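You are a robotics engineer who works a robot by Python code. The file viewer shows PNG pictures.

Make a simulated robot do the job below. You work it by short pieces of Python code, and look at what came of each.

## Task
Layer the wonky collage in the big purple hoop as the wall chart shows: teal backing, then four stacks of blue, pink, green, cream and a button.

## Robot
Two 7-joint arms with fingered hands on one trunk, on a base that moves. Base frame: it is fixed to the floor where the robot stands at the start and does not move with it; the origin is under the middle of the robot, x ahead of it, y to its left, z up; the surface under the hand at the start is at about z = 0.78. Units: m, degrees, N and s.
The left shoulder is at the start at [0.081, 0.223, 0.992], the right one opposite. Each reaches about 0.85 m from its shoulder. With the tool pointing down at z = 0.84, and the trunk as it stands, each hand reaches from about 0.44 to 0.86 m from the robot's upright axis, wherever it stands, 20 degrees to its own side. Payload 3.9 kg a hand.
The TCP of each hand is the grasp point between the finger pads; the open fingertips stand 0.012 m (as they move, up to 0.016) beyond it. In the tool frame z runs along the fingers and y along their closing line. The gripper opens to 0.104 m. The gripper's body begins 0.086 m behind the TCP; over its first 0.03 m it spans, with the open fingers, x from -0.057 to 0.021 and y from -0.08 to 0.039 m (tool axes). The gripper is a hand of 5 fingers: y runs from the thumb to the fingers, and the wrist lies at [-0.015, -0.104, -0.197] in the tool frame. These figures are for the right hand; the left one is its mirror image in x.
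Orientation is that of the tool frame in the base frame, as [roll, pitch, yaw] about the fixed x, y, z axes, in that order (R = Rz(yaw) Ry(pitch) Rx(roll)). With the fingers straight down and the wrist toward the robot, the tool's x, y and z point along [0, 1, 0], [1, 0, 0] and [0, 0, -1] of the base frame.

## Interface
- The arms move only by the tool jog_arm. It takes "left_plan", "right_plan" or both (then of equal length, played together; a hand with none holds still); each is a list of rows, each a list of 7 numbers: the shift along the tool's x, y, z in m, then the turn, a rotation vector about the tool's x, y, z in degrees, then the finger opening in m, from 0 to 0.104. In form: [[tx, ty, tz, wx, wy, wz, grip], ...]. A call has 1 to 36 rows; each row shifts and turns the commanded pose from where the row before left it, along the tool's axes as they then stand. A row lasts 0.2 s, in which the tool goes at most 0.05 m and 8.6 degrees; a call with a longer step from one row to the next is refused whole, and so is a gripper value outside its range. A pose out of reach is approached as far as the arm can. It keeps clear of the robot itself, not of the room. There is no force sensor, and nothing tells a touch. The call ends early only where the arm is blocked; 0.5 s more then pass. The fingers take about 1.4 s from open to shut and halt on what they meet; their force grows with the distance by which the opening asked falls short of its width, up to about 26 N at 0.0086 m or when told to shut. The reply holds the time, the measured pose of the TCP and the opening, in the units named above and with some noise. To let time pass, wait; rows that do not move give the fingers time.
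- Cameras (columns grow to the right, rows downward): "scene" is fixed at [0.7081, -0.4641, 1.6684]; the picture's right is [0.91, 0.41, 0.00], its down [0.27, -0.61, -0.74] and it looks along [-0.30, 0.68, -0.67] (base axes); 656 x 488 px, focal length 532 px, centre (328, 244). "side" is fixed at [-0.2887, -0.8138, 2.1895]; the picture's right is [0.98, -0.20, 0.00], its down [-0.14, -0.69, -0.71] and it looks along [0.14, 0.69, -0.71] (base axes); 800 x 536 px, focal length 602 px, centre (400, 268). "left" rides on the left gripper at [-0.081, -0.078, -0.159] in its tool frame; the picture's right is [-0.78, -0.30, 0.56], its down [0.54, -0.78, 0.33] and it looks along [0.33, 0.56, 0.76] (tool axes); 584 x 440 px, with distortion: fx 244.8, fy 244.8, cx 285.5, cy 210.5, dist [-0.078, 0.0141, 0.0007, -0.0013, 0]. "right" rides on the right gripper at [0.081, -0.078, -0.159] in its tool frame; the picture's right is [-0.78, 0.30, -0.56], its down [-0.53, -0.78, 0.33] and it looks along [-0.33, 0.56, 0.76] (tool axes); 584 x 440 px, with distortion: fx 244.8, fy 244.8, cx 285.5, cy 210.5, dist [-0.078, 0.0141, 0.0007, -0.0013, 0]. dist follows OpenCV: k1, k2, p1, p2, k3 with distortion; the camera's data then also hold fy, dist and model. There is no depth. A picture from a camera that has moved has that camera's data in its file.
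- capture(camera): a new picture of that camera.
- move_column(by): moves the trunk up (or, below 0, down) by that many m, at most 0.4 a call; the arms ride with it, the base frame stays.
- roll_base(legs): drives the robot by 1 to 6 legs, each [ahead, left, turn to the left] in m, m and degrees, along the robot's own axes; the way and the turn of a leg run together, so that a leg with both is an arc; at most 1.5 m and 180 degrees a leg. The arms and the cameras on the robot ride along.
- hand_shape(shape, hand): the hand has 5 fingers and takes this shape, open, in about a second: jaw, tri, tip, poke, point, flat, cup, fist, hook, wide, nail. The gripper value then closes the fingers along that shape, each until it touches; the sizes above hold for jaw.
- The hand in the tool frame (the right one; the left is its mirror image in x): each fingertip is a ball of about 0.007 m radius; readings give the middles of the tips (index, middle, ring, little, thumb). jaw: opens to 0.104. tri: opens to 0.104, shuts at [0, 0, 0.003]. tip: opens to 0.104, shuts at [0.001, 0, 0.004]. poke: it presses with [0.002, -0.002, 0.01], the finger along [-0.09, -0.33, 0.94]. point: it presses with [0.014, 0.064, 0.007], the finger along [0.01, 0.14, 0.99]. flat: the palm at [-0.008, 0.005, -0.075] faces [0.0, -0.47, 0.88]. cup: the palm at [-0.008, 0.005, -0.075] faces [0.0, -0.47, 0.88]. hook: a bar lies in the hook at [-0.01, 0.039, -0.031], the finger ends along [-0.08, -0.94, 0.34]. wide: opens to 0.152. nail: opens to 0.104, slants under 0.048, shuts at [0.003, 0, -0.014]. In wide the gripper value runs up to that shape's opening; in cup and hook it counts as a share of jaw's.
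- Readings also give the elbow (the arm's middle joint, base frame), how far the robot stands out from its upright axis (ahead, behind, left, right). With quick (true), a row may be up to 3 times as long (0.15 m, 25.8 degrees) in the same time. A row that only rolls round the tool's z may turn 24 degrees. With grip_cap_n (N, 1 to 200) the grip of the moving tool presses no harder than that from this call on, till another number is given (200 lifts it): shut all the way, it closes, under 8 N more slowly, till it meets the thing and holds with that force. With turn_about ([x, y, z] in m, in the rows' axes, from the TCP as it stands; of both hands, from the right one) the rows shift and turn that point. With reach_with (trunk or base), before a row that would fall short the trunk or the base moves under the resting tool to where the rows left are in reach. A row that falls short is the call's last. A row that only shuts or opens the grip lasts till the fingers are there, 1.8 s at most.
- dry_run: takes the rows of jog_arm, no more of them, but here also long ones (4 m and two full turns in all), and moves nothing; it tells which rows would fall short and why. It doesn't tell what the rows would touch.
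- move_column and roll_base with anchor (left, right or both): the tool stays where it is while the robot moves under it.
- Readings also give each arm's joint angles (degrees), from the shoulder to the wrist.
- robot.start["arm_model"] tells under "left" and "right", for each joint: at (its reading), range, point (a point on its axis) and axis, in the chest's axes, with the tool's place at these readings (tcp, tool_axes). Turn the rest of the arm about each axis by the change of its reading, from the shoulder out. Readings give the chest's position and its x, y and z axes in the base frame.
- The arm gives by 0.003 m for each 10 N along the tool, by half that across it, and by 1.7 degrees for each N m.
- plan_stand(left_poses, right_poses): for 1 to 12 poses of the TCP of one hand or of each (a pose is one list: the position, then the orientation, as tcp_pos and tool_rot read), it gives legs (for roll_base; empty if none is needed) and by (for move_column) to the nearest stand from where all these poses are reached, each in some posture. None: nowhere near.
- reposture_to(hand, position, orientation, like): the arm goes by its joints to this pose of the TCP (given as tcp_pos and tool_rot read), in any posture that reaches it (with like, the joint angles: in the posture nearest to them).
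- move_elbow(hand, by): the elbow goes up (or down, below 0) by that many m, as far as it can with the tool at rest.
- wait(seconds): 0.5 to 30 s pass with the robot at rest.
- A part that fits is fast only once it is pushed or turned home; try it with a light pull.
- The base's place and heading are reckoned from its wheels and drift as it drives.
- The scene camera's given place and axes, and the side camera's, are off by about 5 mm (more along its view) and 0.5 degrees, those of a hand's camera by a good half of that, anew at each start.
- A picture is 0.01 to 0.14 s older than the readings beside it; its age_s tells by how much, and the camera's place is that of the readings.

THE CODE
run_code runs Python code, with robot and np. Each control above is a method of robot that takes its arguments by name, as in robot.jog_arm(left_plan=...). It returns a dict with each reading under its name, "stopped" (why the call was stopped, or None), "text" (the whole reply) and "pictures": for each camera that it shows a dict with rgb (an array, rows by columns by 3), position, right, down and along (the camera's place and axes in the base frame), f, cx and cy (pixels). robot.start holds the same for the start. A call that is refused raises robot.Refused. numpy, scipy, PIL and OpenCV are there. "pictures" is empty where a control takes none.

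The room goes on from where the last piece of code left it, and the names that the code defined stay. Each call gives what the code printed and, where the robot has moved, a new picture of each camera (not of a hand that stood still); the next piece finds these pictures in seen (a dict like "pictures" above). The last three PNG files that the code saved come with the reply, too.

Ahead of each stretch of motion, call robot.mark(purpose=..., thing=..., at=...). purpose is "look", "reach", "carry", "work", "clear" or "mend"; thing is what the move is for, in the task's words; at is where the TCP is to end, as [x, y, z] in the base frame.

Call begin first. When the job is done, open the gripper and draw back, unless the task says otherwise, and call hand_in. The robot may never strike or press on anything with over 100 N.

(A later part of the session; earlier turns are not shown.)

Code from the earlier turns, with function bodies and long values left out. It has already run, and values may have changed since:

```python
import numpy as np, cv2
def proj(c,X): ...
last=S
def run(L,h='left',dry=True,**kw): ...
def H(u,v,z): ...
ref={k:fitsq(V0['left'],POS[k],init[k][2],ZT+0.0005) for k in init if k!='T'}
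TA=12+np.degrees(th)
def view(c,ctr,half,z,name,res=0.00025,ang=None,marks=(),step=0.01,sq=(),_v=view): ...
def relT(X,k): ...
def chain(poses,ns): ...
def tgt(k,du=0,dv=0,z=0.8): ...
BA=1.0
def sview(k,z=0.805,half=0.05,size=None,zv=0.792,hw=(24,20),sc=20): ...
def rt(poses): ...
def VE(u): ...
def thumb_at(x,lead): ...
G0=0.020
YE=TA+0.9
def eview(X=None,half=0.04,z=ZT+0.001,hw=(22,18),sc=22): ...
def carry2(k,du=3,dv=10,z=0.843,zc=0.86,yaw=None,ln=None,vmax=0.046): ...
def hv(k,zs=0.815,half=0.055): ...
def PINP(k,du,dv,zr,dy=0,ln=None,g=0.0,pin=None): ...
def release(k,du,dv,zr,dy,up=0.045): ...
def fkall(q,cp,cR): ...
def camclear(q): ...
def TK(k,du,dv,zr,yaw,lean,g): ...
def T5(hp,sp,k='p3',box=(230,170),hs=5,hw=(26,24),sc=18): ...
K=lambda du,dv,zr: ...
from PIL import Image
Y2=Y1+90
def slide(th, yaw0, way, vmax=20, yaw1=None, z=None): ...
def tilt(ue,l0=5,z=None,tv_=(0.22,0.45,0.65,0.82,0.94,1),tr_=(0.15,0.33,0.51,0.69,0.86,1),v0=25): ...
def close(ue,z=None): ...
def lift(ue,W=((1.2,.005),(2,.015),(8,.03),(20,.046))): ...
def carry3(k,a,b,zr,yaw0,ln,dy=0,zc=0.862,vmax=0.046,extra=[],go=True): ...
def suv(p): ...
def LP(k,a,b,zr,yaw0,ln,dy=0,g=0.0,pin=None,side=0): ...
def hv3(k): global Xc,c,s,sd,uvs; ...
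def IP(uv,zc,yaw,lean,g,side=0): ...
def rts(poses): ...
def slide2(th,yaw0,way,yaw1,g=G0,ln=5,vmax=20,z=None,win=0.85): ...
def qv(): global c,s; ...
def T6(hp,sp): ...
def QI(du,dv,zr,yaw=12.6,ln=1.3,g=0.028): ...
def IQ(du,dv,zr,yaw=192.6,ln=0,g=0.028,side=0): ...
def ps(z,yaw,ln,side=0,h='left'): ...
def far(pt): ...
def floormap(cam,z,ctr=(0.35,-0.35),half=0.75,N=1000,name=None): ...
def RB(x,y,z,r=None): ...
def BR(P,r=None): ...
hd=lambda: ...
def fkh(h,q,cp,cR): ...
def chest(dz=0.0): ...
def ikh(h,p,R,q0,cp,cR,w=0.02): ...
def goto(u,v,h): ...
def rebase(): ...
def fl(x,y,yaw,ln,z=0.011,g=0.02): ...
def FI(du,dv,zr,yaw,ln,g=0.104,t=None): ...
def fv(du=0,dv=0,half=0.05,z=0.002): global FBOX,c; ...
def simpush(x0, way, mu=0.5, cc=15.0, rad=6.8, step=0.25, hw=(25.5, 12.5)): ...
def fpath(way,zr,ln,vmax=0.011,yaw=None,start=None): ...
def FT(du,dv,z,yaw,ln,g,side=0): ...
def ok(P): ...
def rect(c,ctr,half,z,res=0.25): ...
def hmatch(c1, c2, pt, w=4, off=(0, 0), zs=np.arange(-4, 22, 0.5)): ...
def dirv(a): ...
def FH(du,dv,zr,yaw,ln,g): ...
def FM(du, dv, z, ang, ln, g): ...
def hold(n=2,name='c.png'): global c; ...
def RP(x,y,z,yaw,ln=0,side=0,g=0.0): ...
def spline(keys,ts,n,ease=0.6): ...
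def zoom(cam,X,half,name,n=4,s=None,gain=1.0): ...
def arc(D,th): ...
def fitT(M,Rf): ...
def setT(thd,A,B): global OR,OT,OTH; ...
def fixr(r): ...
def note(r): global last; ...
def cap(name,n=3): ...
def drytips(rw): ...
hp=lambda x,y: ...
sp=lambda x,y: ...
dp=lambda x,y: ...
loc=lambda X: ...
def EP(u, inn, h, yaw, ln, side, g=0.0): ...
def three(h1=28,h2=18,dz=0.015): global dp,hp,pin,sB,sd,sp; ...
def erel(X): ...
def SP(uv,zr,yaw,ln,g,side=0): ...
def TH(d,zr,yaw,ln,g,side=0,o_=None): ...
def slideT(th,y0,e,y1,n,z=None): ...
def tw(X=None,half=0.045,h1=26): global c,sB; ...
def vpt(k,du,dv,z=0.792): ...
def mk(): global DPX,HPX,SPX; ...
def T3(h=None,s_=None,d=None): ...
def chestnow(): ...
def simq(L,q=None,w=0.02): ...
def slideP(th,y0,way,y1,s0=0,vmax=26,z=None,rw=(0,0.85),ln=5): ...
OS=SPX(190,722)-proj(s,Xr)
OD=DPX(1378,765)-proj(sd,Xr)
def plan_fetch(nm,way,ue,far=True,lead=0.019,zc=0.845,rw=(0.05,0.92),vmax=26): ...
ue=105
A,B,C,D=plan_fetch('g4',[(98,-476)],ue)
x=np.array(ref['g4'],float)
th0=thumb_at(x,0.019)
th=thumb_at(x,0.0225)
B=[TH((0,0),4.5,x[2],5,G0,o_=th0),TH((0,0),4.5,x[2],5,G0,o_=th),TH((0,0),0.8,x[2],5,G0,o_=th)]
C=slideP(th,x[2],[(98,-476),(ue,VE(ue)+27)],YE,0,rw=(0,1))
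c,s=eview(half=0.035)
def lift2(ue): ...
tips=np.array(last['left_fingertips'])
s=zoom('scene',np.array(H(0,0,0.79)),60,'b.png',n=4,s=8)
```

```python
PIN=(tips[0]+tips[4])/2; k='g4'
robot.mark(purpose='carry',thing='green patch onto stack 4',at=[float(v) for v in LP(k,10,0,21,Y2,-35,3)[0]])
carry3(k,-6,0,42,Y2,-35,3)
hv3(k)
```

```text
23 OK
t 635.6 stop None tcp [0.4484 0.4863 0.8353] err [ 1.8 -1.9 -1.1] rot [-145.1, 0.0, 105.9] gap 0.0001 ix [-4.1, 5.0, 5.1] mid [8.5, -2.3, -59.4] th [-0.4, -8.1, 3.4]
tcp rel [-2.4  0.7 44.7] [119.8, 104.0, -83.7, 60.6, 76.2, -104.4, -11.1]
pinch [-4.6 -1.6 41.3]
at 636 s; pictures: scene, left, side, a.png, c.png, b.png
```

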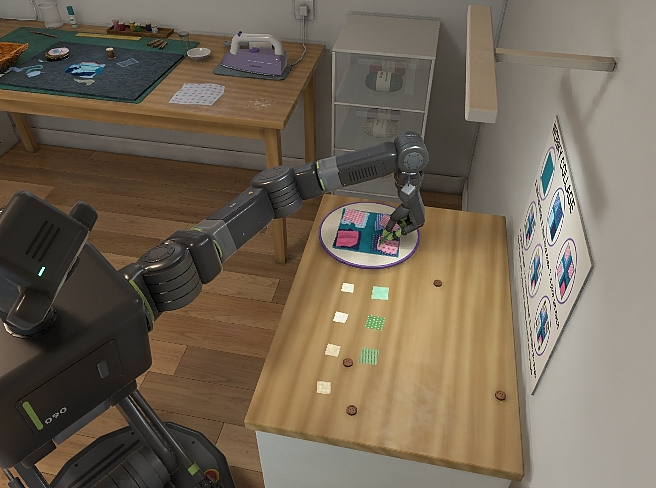

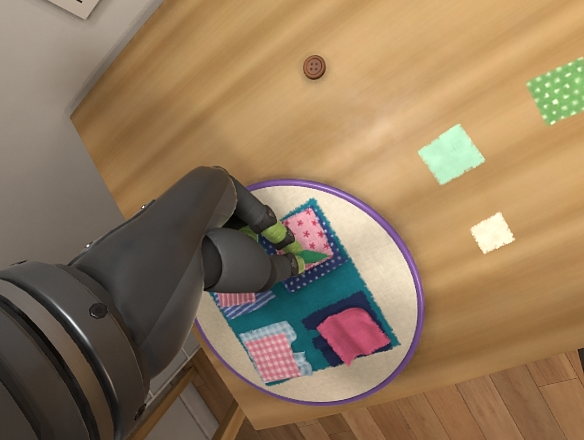

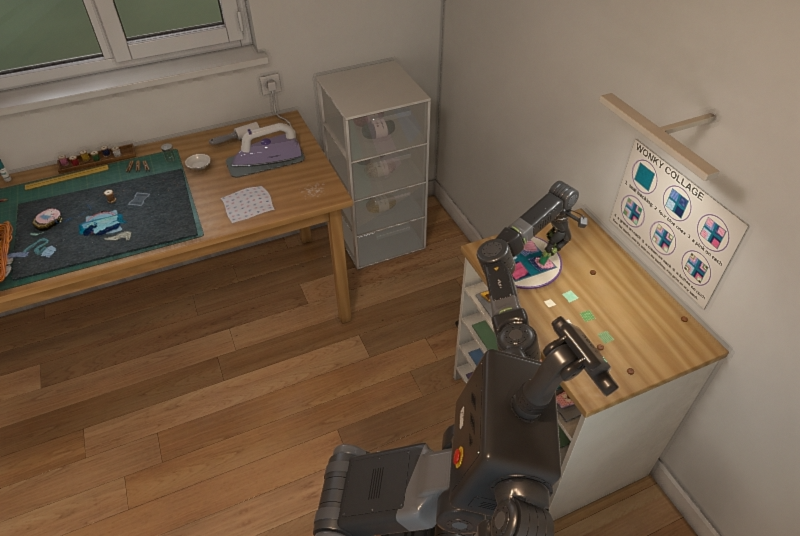

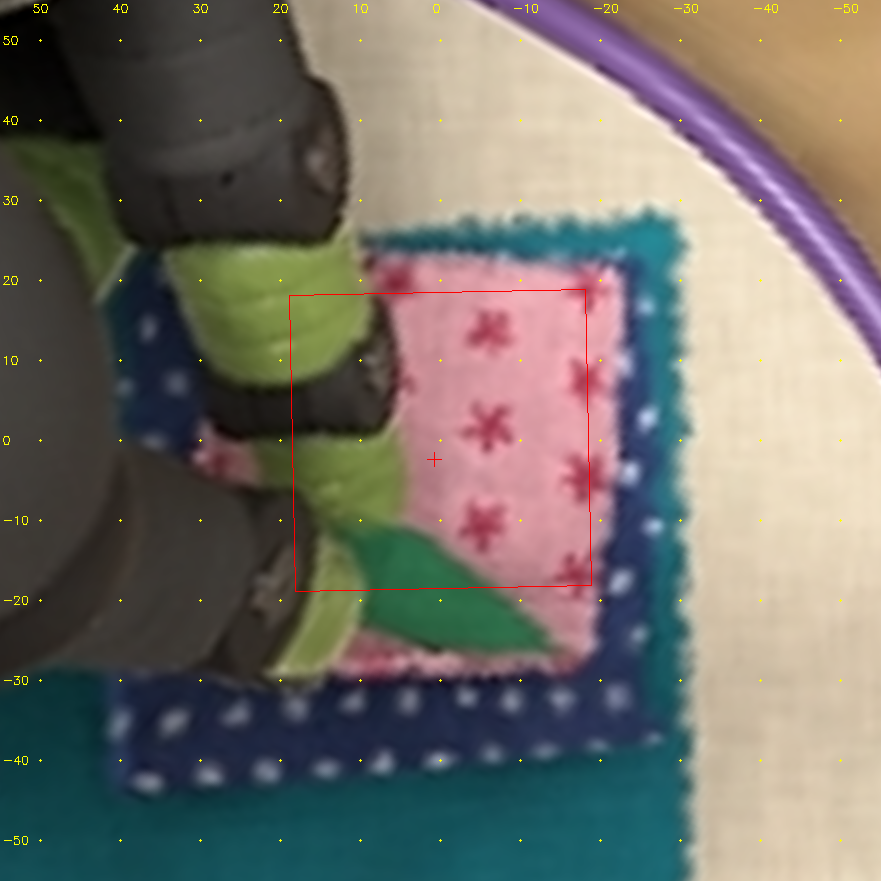

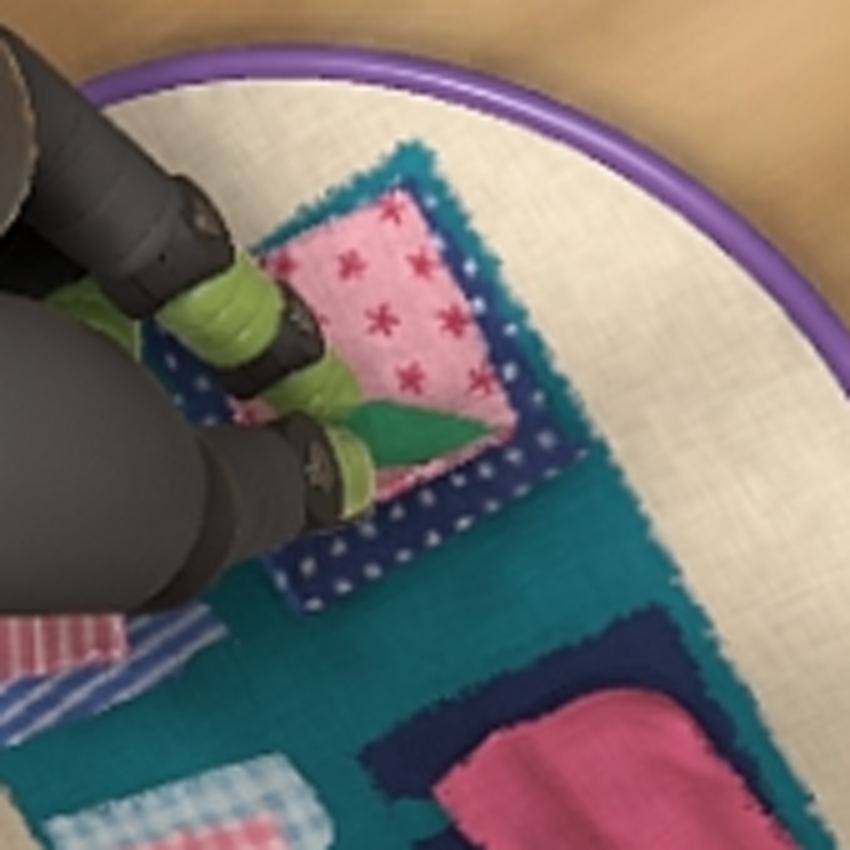

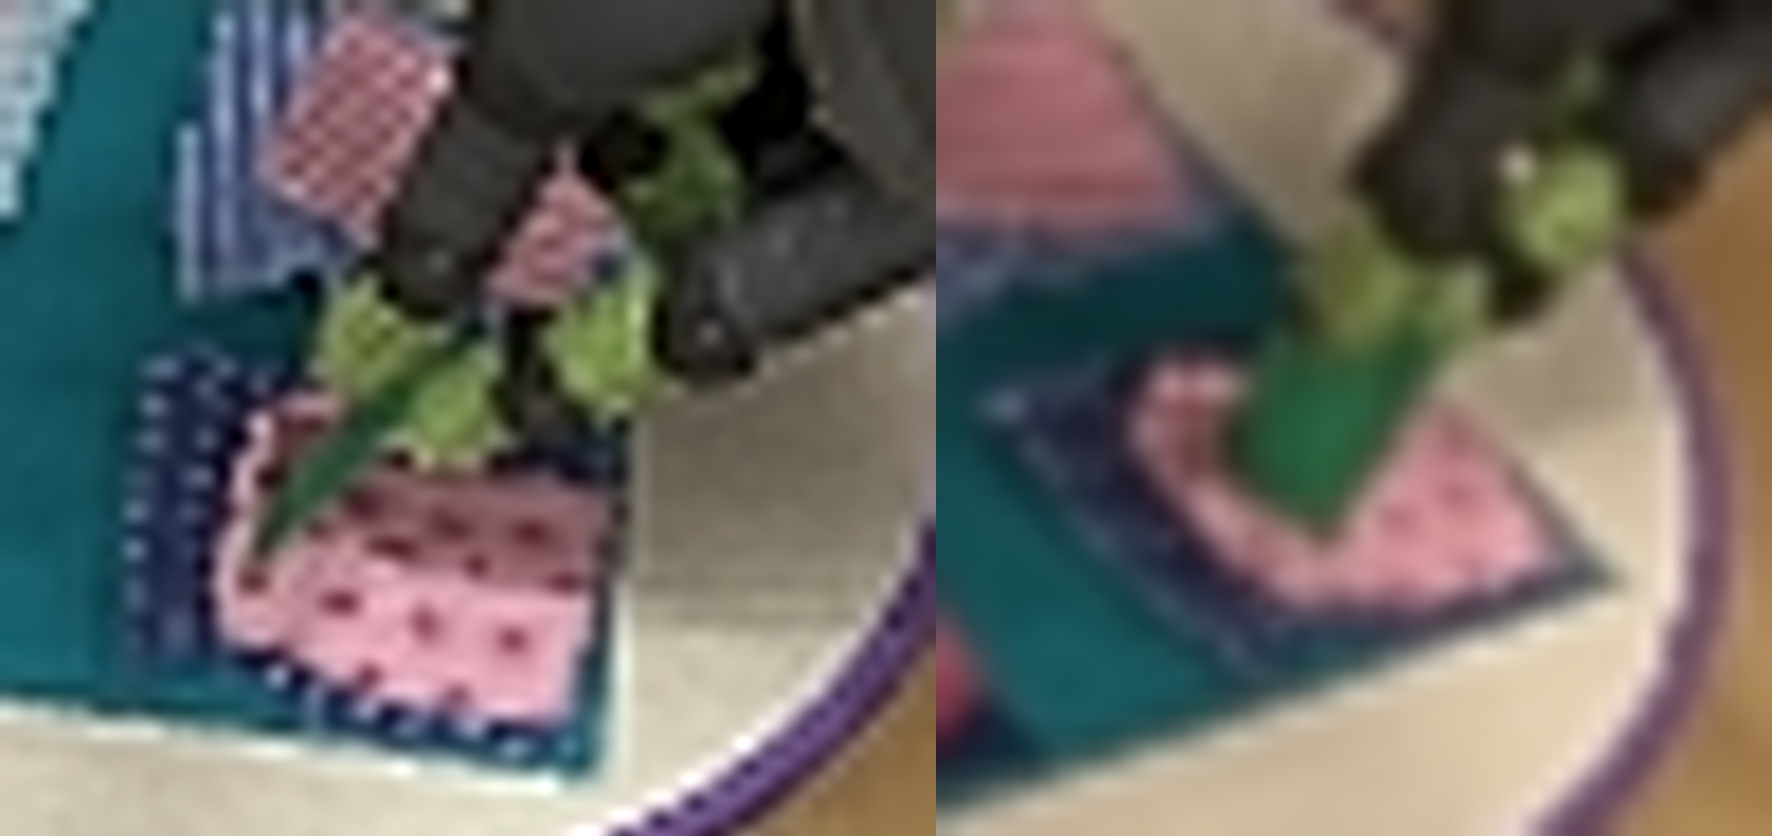

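```python
mk()
print('bottom right',T3((-26.5,-15),(255,558),(1325,545)))
print('top right',T3((-11,3.5),(470,335),(1455,335)))
print('bottom left (side + guess scene)',T3(None,(330,420),(1230,455)))
print('cam',relT(c['position'],k))
```

```text
bottom right ([-21.6, -19.6, 18.2], [[-0.5, -0.2], [-0.3, -0.0], [0.1, 0.0]])
top right ([0.1, -13.5, 51.9], [[-3.2, -0.4], [-1.8, 1.4], [0.7, -0.9]])
bottom left (side + guess scene) ([-16.4, 13.3, 10.9], [[-0.7, 1.5], [0.0, -1.2]])
cam [ 31.  -77.8 219.2]
at 636 s; pictures: none, as the robot has not moved
```

```python
L=[LP(k,a,b,z,Y2,ln,dy) for a,b,z,ln,dy in ((-6.5,0.3,38,-35,6),(-6.3,0.5,33,-35.5,8),(-4.5,0.5,28,-37,8),(-1.5,0.5,24,-38,8),(1,0.5,21.5,-38,8))]
print(simq(L)[-1]); run(L); hv3(k)
```

```text
(array([ 119.,  101.,  -88.,   54.,   78., -102.,   -9.]), np.float64(0.0), (104, 26), np.float64(0.982))
t 637.3 stop None tcp [0.4536 0.4888 0.8156] err [ 0.4 -1.6 -0.2] rot [-142.1, 0.0, 110.6] gap 0.0001 ix [-4.1, 5.0, 5.1] mid [8.5, -2.3, -59.4] th [-0.4, -8.1, 3.4]
tcp rel [ 3.7  1.3 25.5] [118.3, 101.4, -87.7, 55.5, 78.3, -102.2, -7.9]
pinch [ 1.5 -1.3 22.2]
at 637 s; pictures: scene, left, side, a.png, c.png, b.png
```

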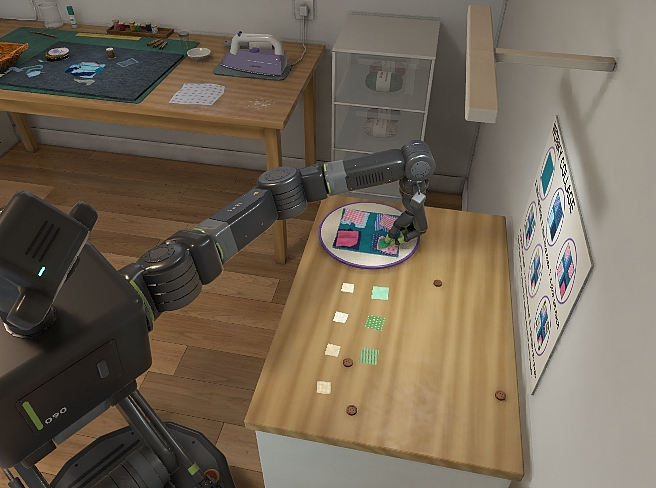

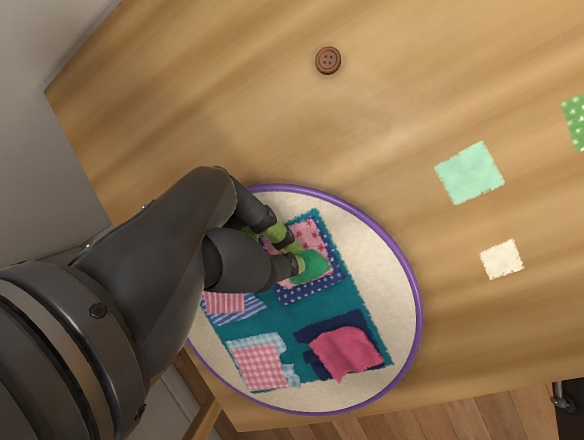

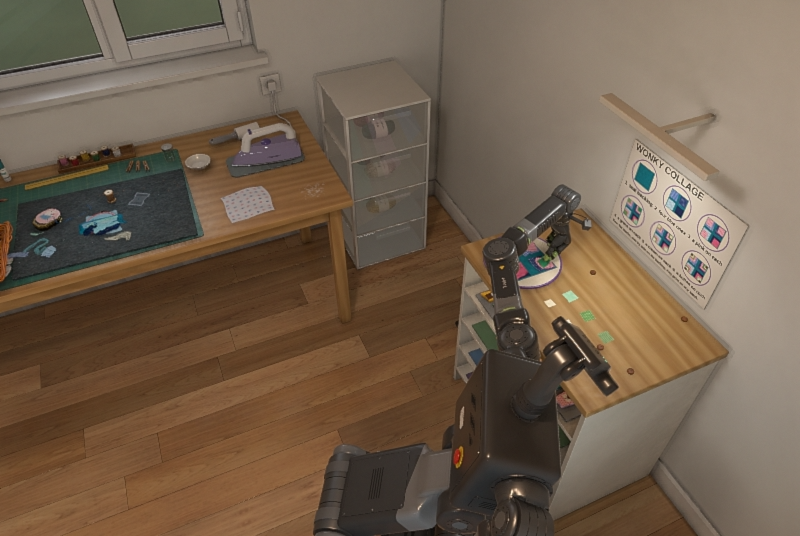

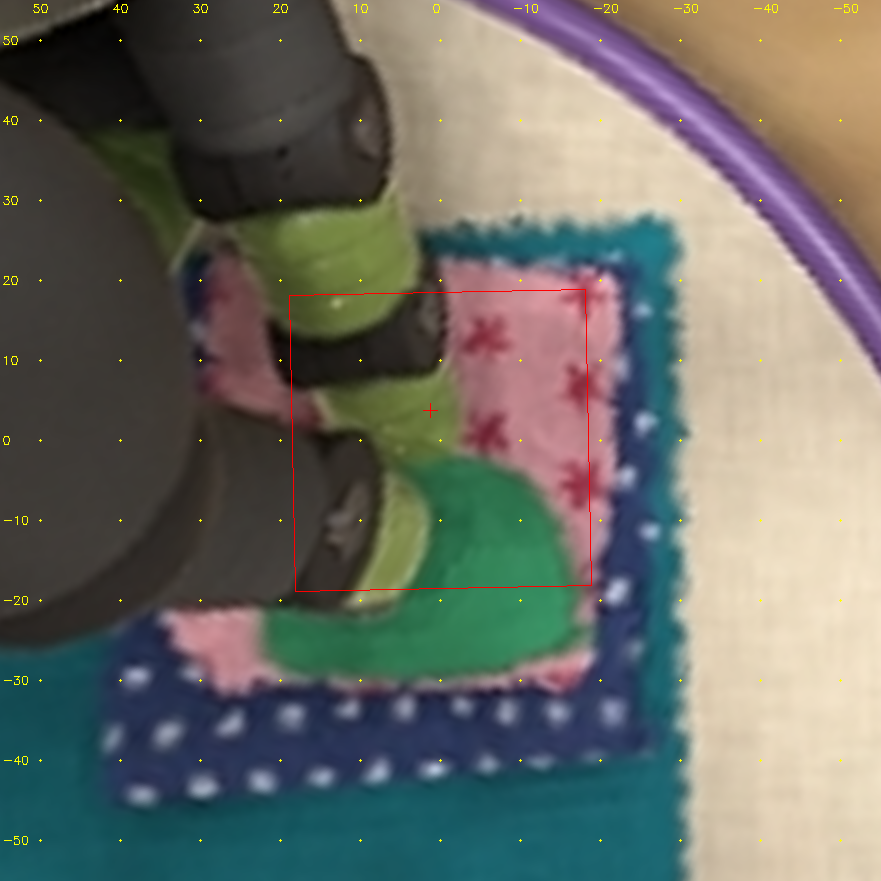

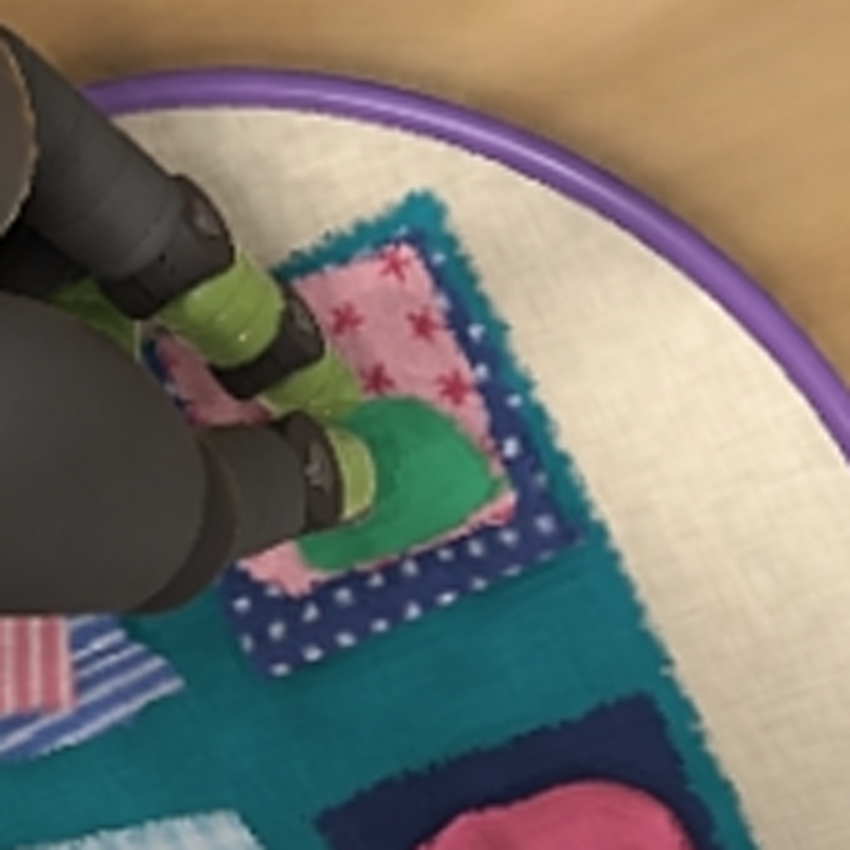

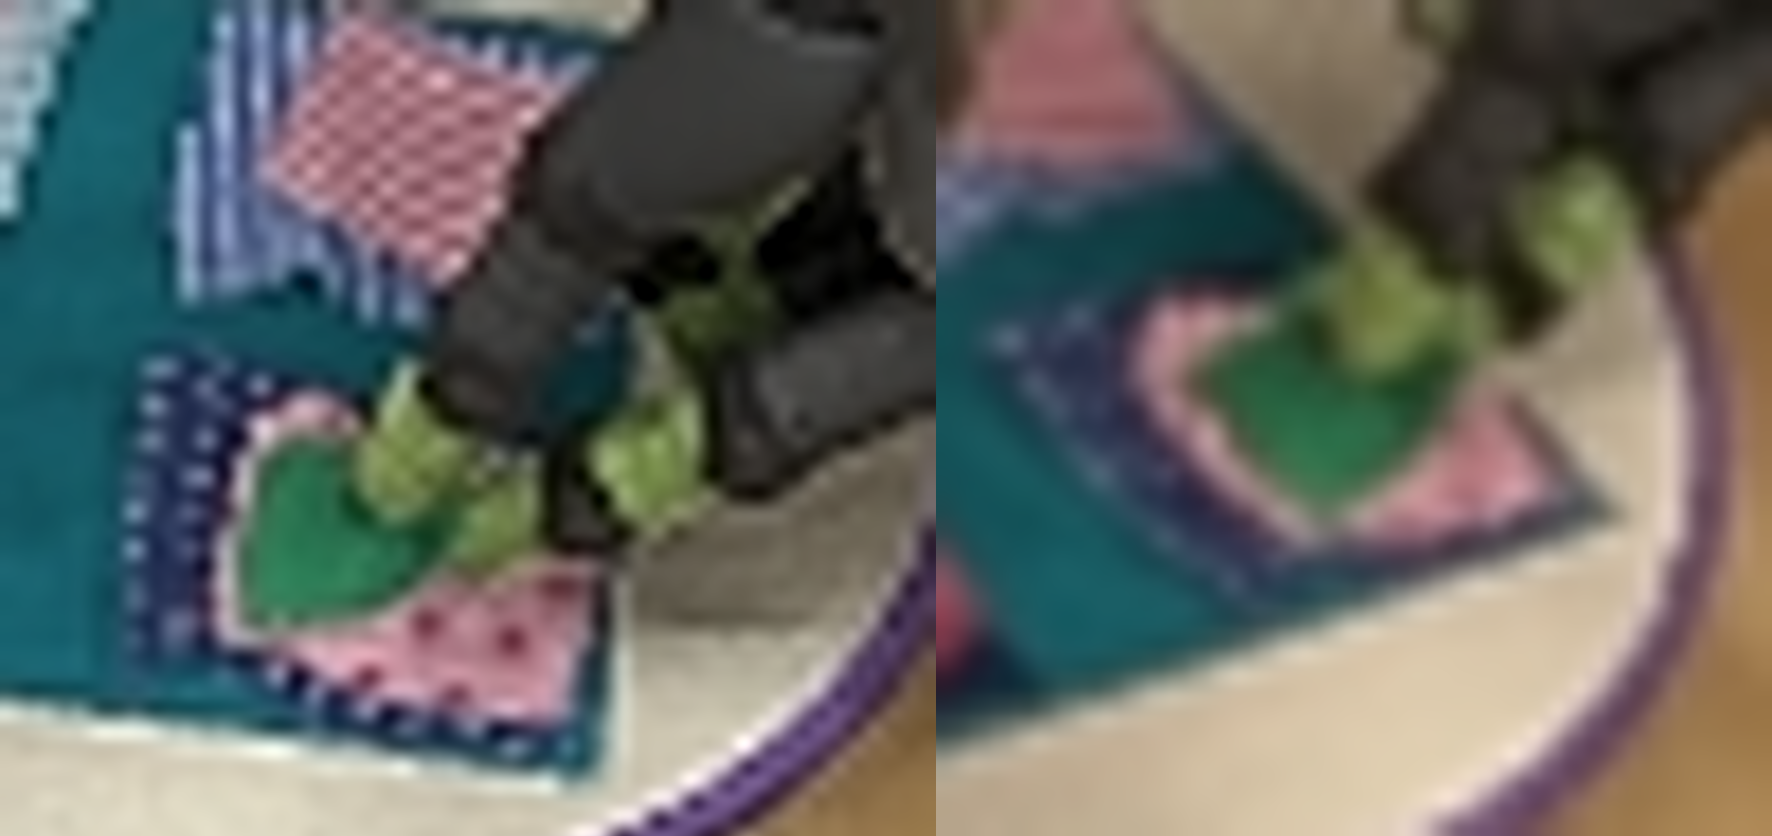

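```python
mk()
print('bottom right',T3((-26,-18.5),(238,625),(1325,515)))
print('bottom left',T3((-28,22),(275,437),(1190,378)))
print('pink near-right',T3((-31,-18),(222,640),(1310,545)))
print('pink far-right',T3((22,-22),(565,722),(1550,485)))
```

```text
bottom right ([-21.9, -21.4, 10.1], [[0.2, -0.7], [0.2, -0.8], [-0.0, 0.5]])
bottom left ([-23.0, 15.6, 10.0], [[1.4, -2.0], [-0.1, -0.2], [-0.3, -0.4]])
pink near-right ([-25.4, -22.1, 7.9], [[1.0, -3.7], [-0.4, -1.0], [-0.3, 0.1]])
pink far-right ([22.0, -20.4, -1.2], [[-1.2, 0.2], [-0.3, -0.4], [0.4, 0.4]])
at 637 s; pictures: none, as the robot has not moved
```

```python
L=[LP(k,a,b,z,Y2,-38,8,g) for a,b,z,g in ((2.5,2.2,21.3,0),(3.5,3.5,21,0))]
run(L)
robot.mark(purpose='clear',thing='green patch on stack 4',at=[float(v) for v in LP(k,22,0,50,Y2,-35,4)[0]])
L=[LP(k,a,b,z,Y2,ln,dy,g) for a,b,z,ln,dy,g in ((3.5,3.5,22,-38,8,0.008),(3.5,3.5,24.5,-38,8,0.016),(4,3.5,27.5,-38,8,0.023),(9,3.5,29,-38,8,0.023),(15,2,35,-37,7,0.022),(20,-2,47,-34,5,0.02))]
run(L); sview(k)
```

```text
t 638.1 stop None tcp [0.4556 0.4931 0.815 ] err [ 0.6 -0.8 -0.3] rot [-142.1, 0.0, 110.6] gap 0.0001 ix [-4.1, 5.0, 5.1] mid [8.5, -2.3, -59.4] th [-0.4, -8.1, 3.4]
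t 640.4 stop None tcp [0.4728 0.4912 0.8412] err [ 0.6 -0.8 -0.2] rot [-146.0, -0.1, 107.6] gap 0.0197 ix [1.2, 16.4, 3.7] mid [7.8, -3.6, -47.0] th [0.3, -18.4, 2.7]
tcp rel [22.6 -0.6 50.3]
at 640 s; pictures: scene, left, side, a.png, b.png
```

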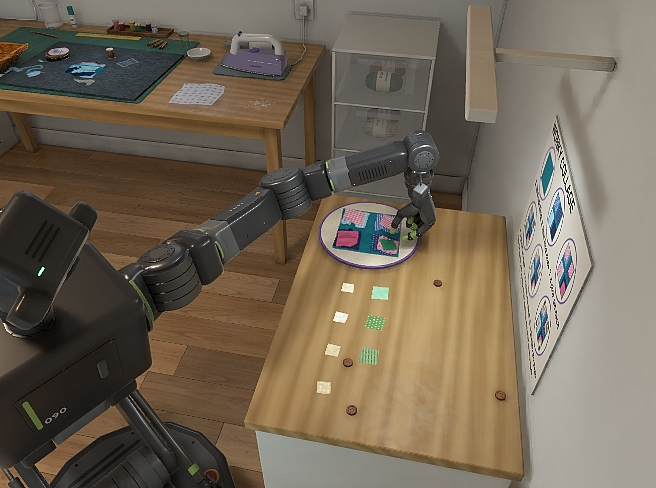

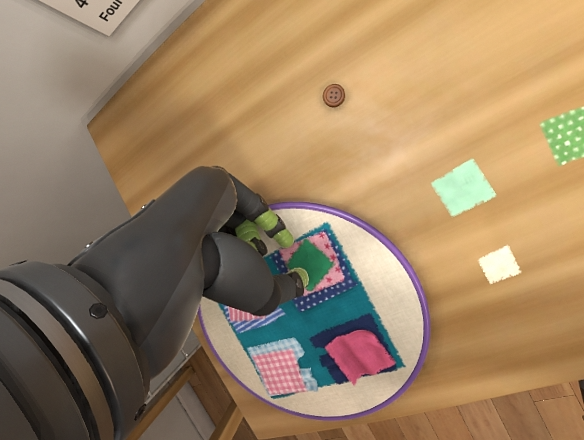

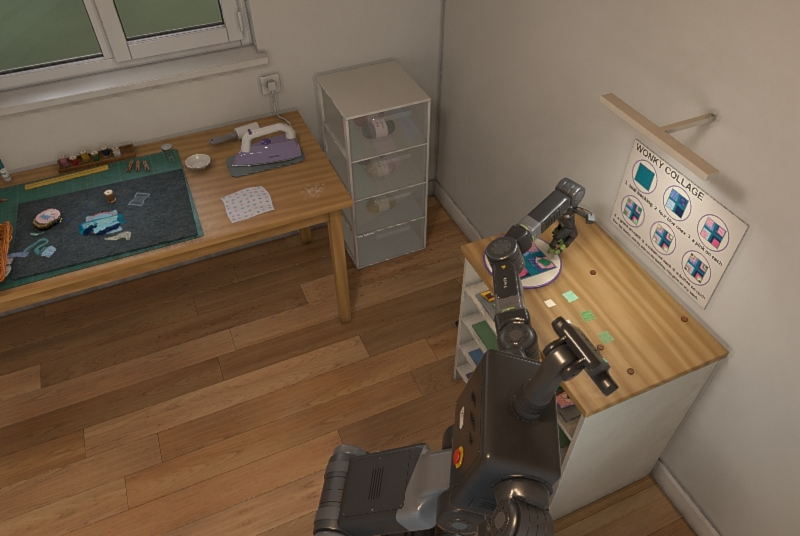

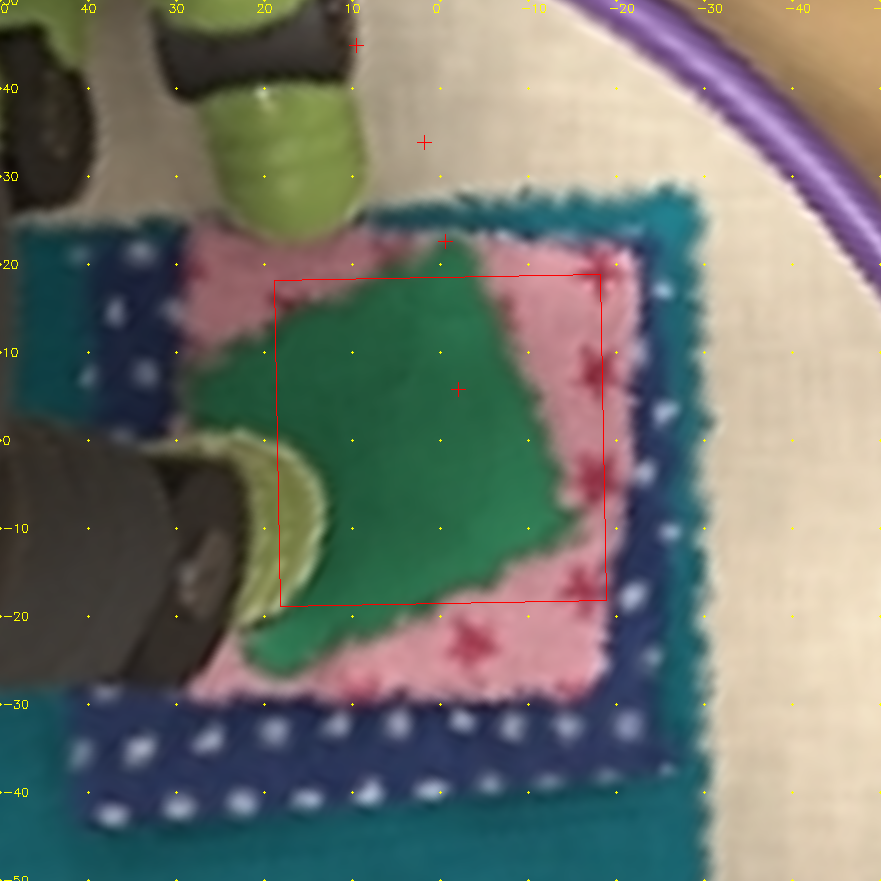

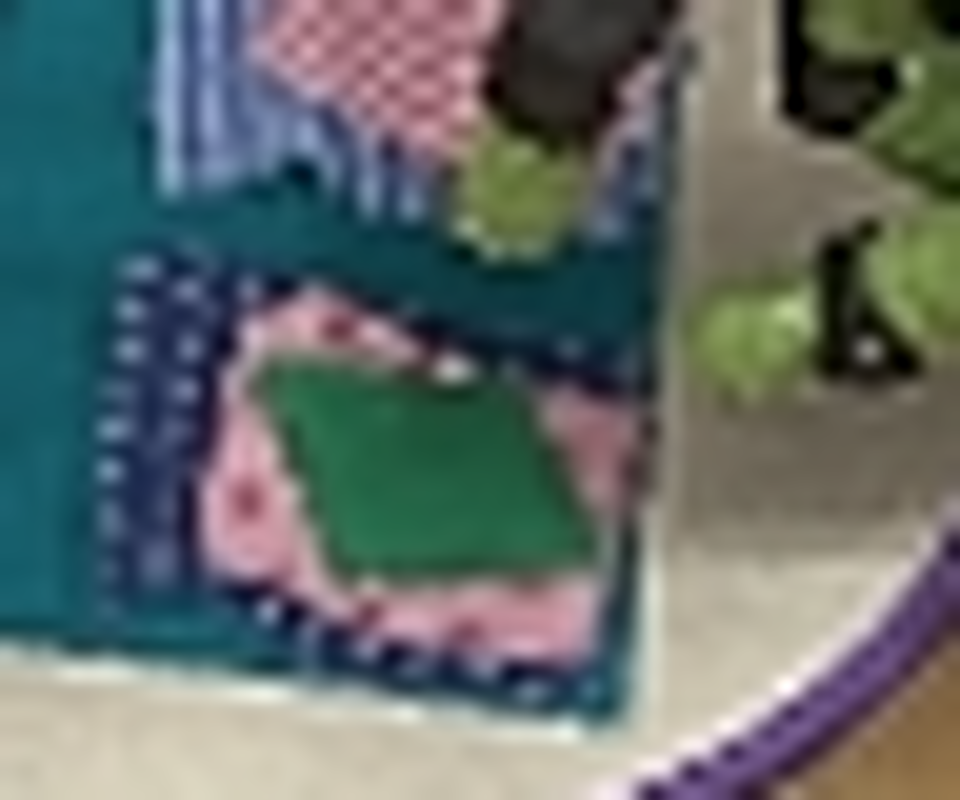

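```python
c,s=hv(k); Xc=tgt(k,0,0,0.815); sd=cap('side',4); uvs=proj(sd,c['tcp']).round().astype(int)
view(c,tgt(k),0.055,0.797,'a.png',res=0.055/440,sq=[(*tgt(k)[:2],TA+BA,0.037)])
L=chain([TK(k,-1,5,12,115,7,0.02)],[6])+[TK(k,-1,5,5,115,7,0.02),TK(k,0,1,5,90,7,0.02)]
for q in simq(L): print(q)
print(rt(L))
```

```text
tcp rel [22.6 -0.6 50.3] [119.0, 99.3, -82.5, 54.4, 75.3, -103.1, -10.9]
(array([121., 105., -84.,  62.,  77., -97.,  -7.]), np.float64(0.0), (105, 20), np.float64(0.975))
(array([123., 110., -85.,  70.,  76., -92.,  -4.]), np.float64(0.0), (106, 10), np.float64(0.963))
(array([125., 116., -86.,  77.,  76., -86.,  -1.]), np.float64(0.0), (107, 1), np.float64(0.949))
(array([127., 121., -88.,  84.,  74., -80.,   1.]), np.float64(0.0), (106, -8), np.float64(0.932))
(array([130., 126., -90.,  89.,  72., -74.,   2.]), np.float64(0.0), (106, -15), np.float64(0.914))
(array([133., 131., -91.,  94.,  69., -67.,   4.]), np.float64(0.0), (104, -22), np.float64(0.895))
(array([133., 132., -93.,  94.,  69., -66.,   3.]), np.float64(0.0), (104, -22), np.float64(0.892))
(array([139., 128., -91.,  83.,  86., -74., -30.]), np.float64(0.0), (101, 36), np.float64(0.884))
OK
at 640 s; pictures: scene, side, b.png, c.png, a.png
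```

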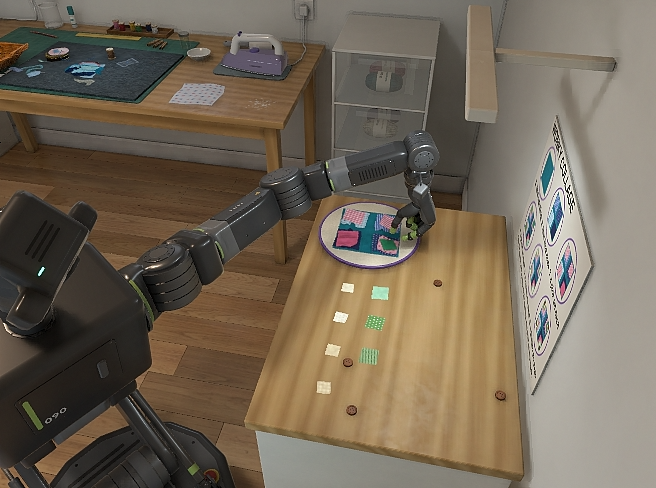

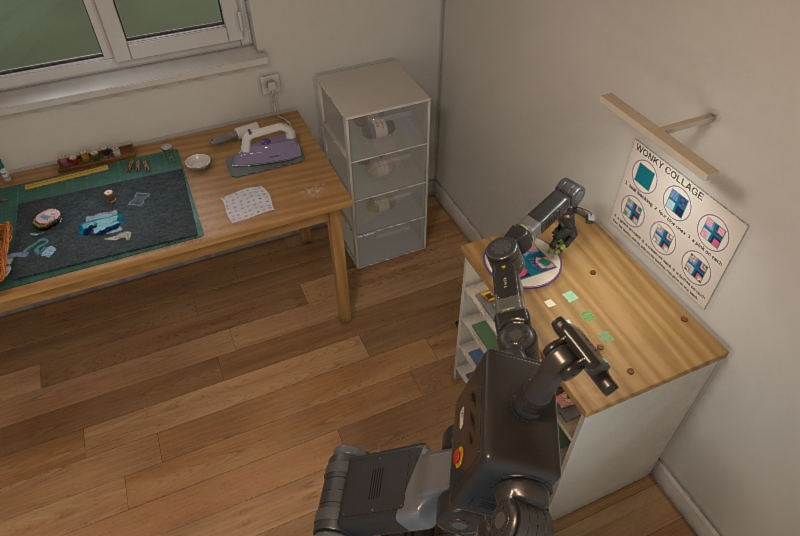

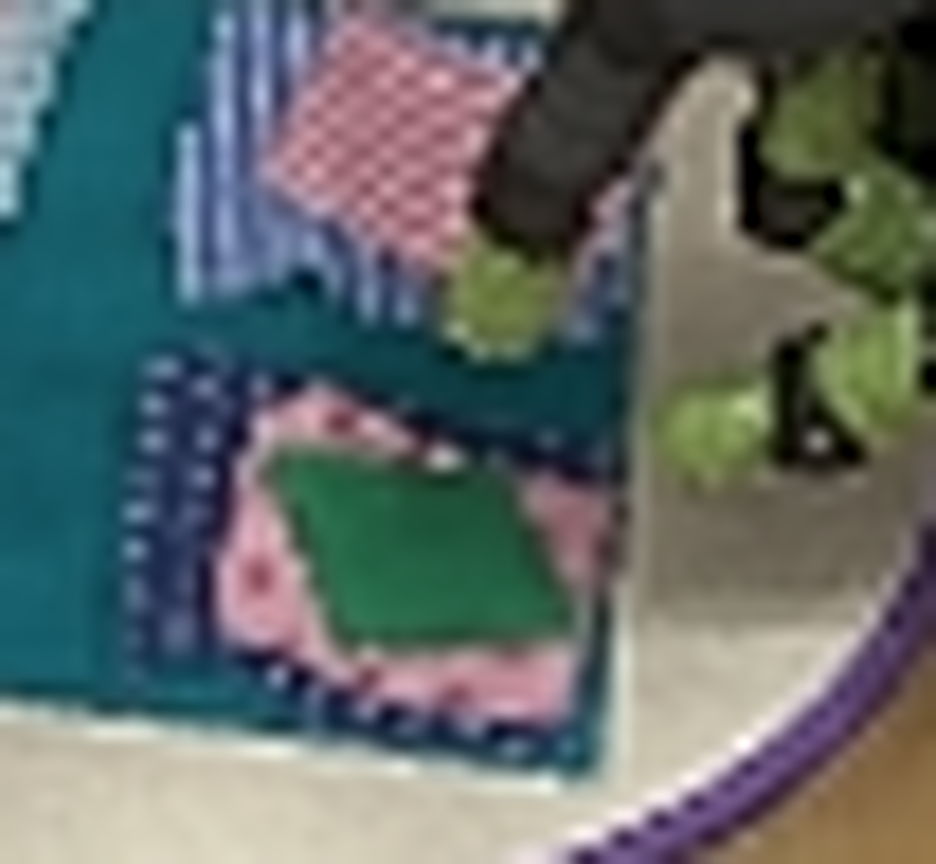

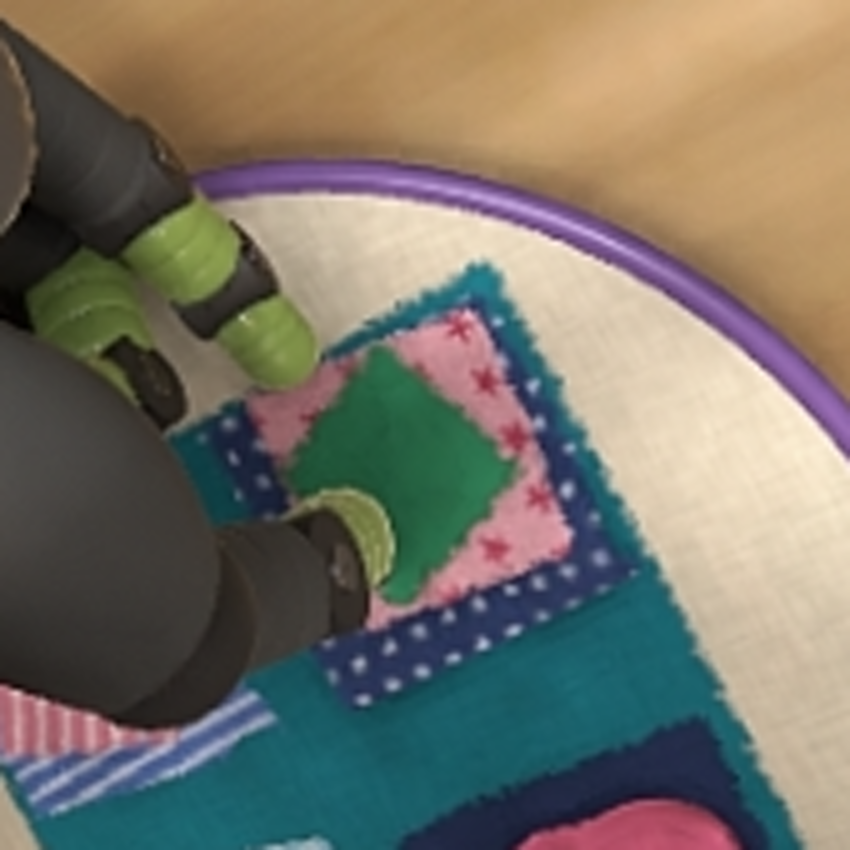

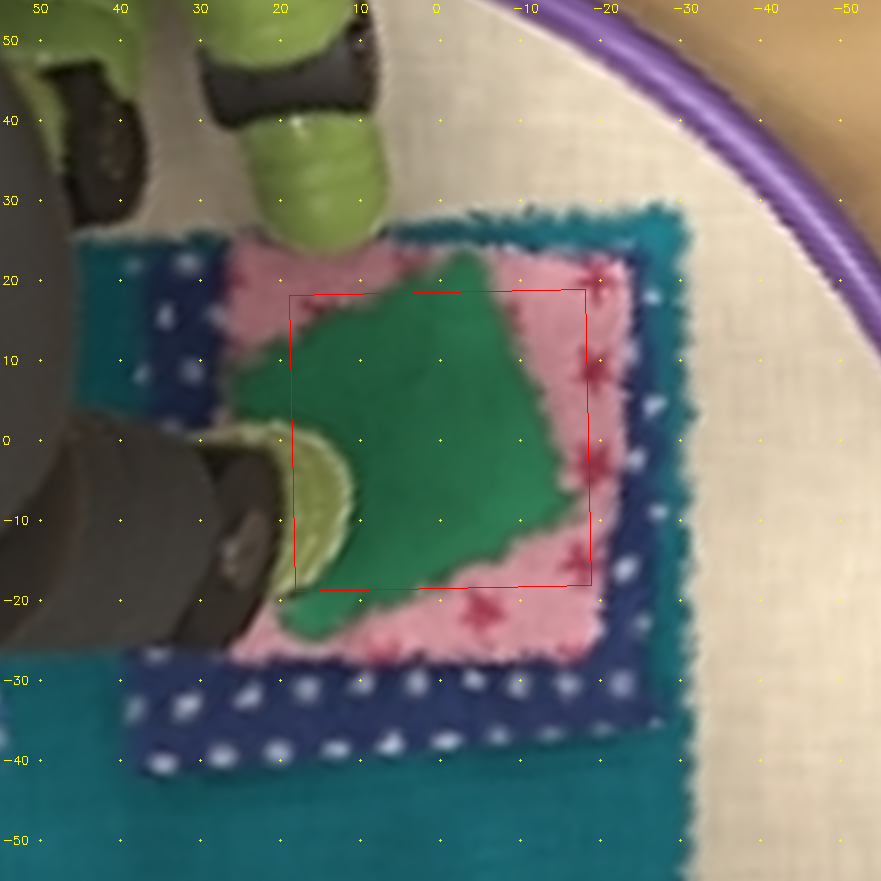

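```python
robot.mark(purpose='work',thing='square the green patch on stack 4',at=[float(v) for v in TK(k,0,2,5,94,7,0.02)[0]])
L=chain([TK(k,0,5,13,118,7,0.02)],[6])+[TK(k,0,5,8,118,7,0.02),TK(k,0,5,5.4,118,7,0.02)]
run(L)
def tk(k,z=0.797,half=0.05):
    global c,s
    c,s=sview(k,zv=z,half=half)
    for i in (4,0): print('tip',i,relT(c['tcp']+c['R']@c['tips'][i],k)-[0,0,7])
tk(k)
```

```text
t 642.4 stop None tcp [0.4662 0.4988 0.8082] err [ 1.4 -1.  -0.3] rot [172.8, 0.0, 117.9] gap 0.0197 ix [1.2, 16.4, 3.7] mid [7.8, -3.6, -47.0] th [0.3, -18.4, 2.7]
tcp rel [17.9  8.7 17.5]
tip 4 [0.6 3.9 5.5]
tip 0 [33.6 14.5  8.9]
at 642 s; pictures: scene, left, side, a.png, b.png
```

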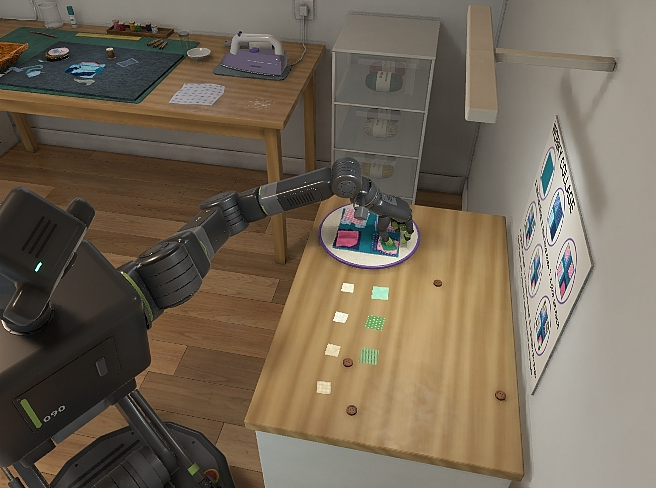

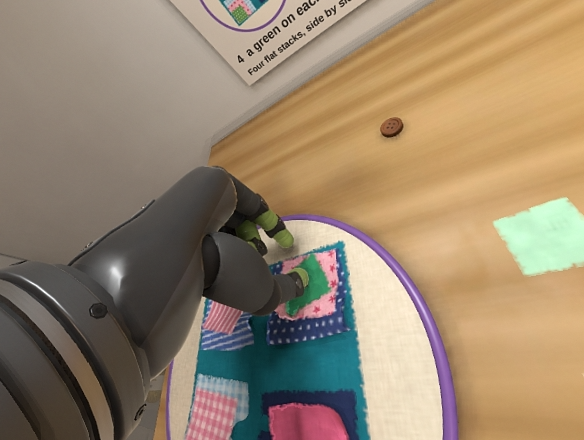

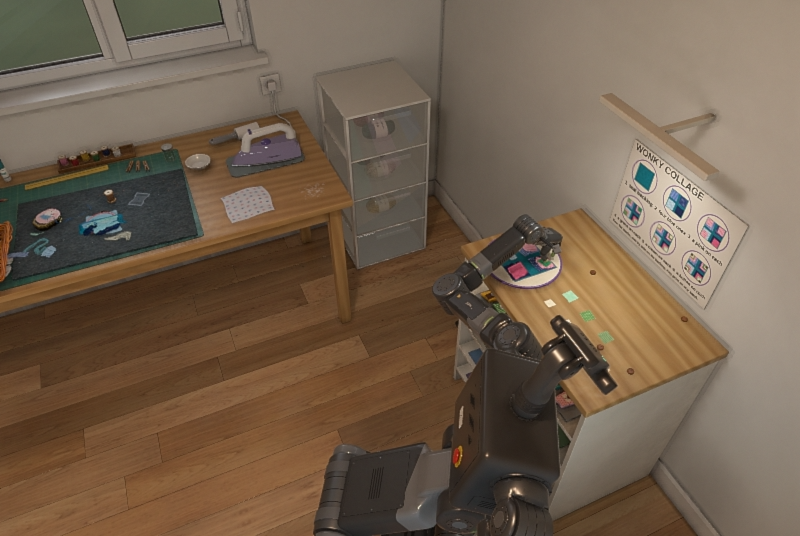

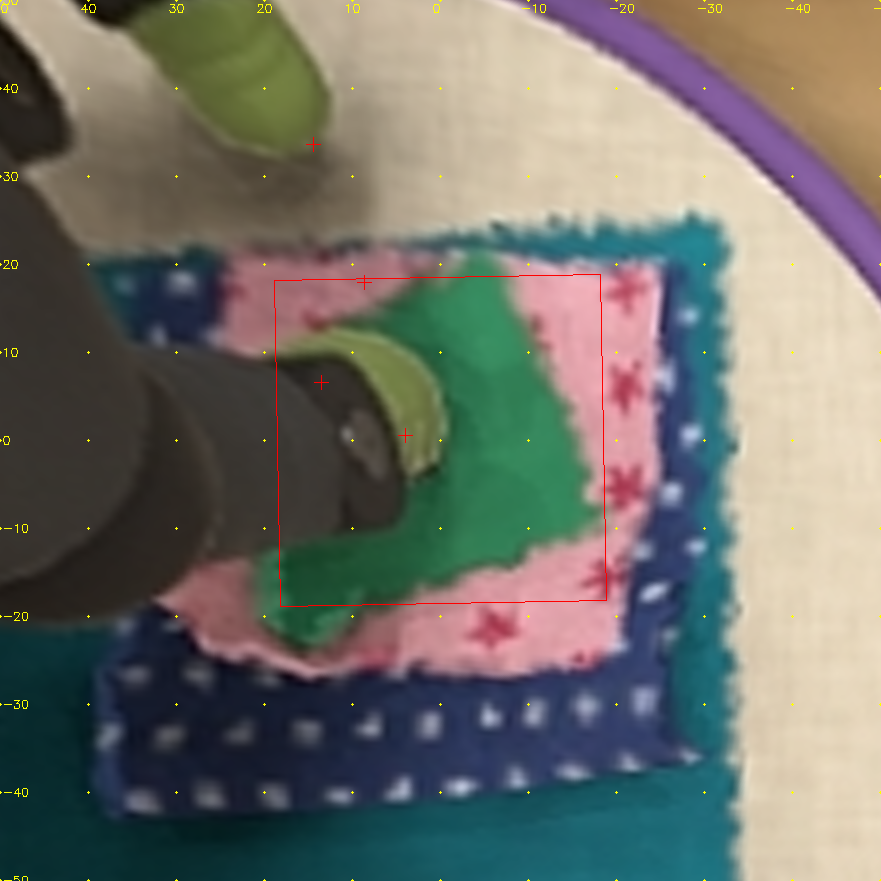

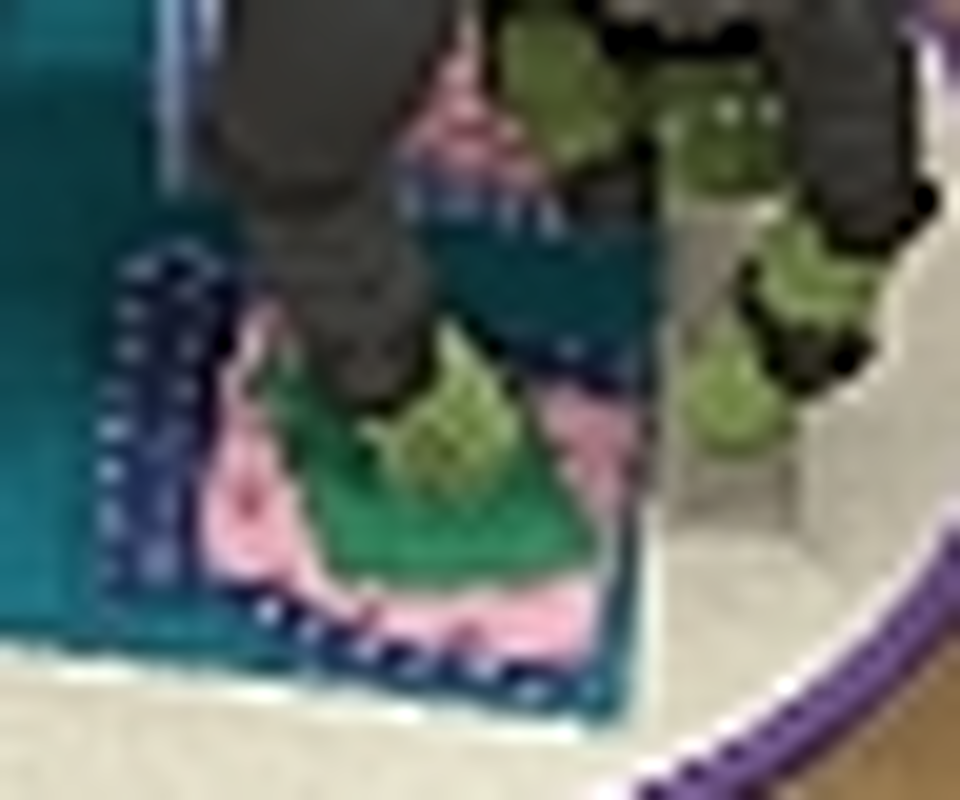

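```python
L=[TK(k,0,5-2.5*t,5.0,118-26*t,7,0.02) for t in (0.2,0.47,0.76,1.0)]
run(L); tk(k)
```

```text
t 644.4 stop None tcp [0.4685 0.4893 0.8071] err [ 1.1 -0.6 -1. ] rot [173.0, 0.1, 92.1] gap 0.0197 ix [1.2, 16.4, 3.7] mid [7.8, -3.6, -47.0] th [0.3, -18.4, 2.7]
tcp rel [17.  -0.8 16.1]
tip 4 [-0.6  2.4  4.2]
tip 0 [33.7 -2.5  7.4]
at 644 s; pictures: scene, left, side, a.png, b.png
```

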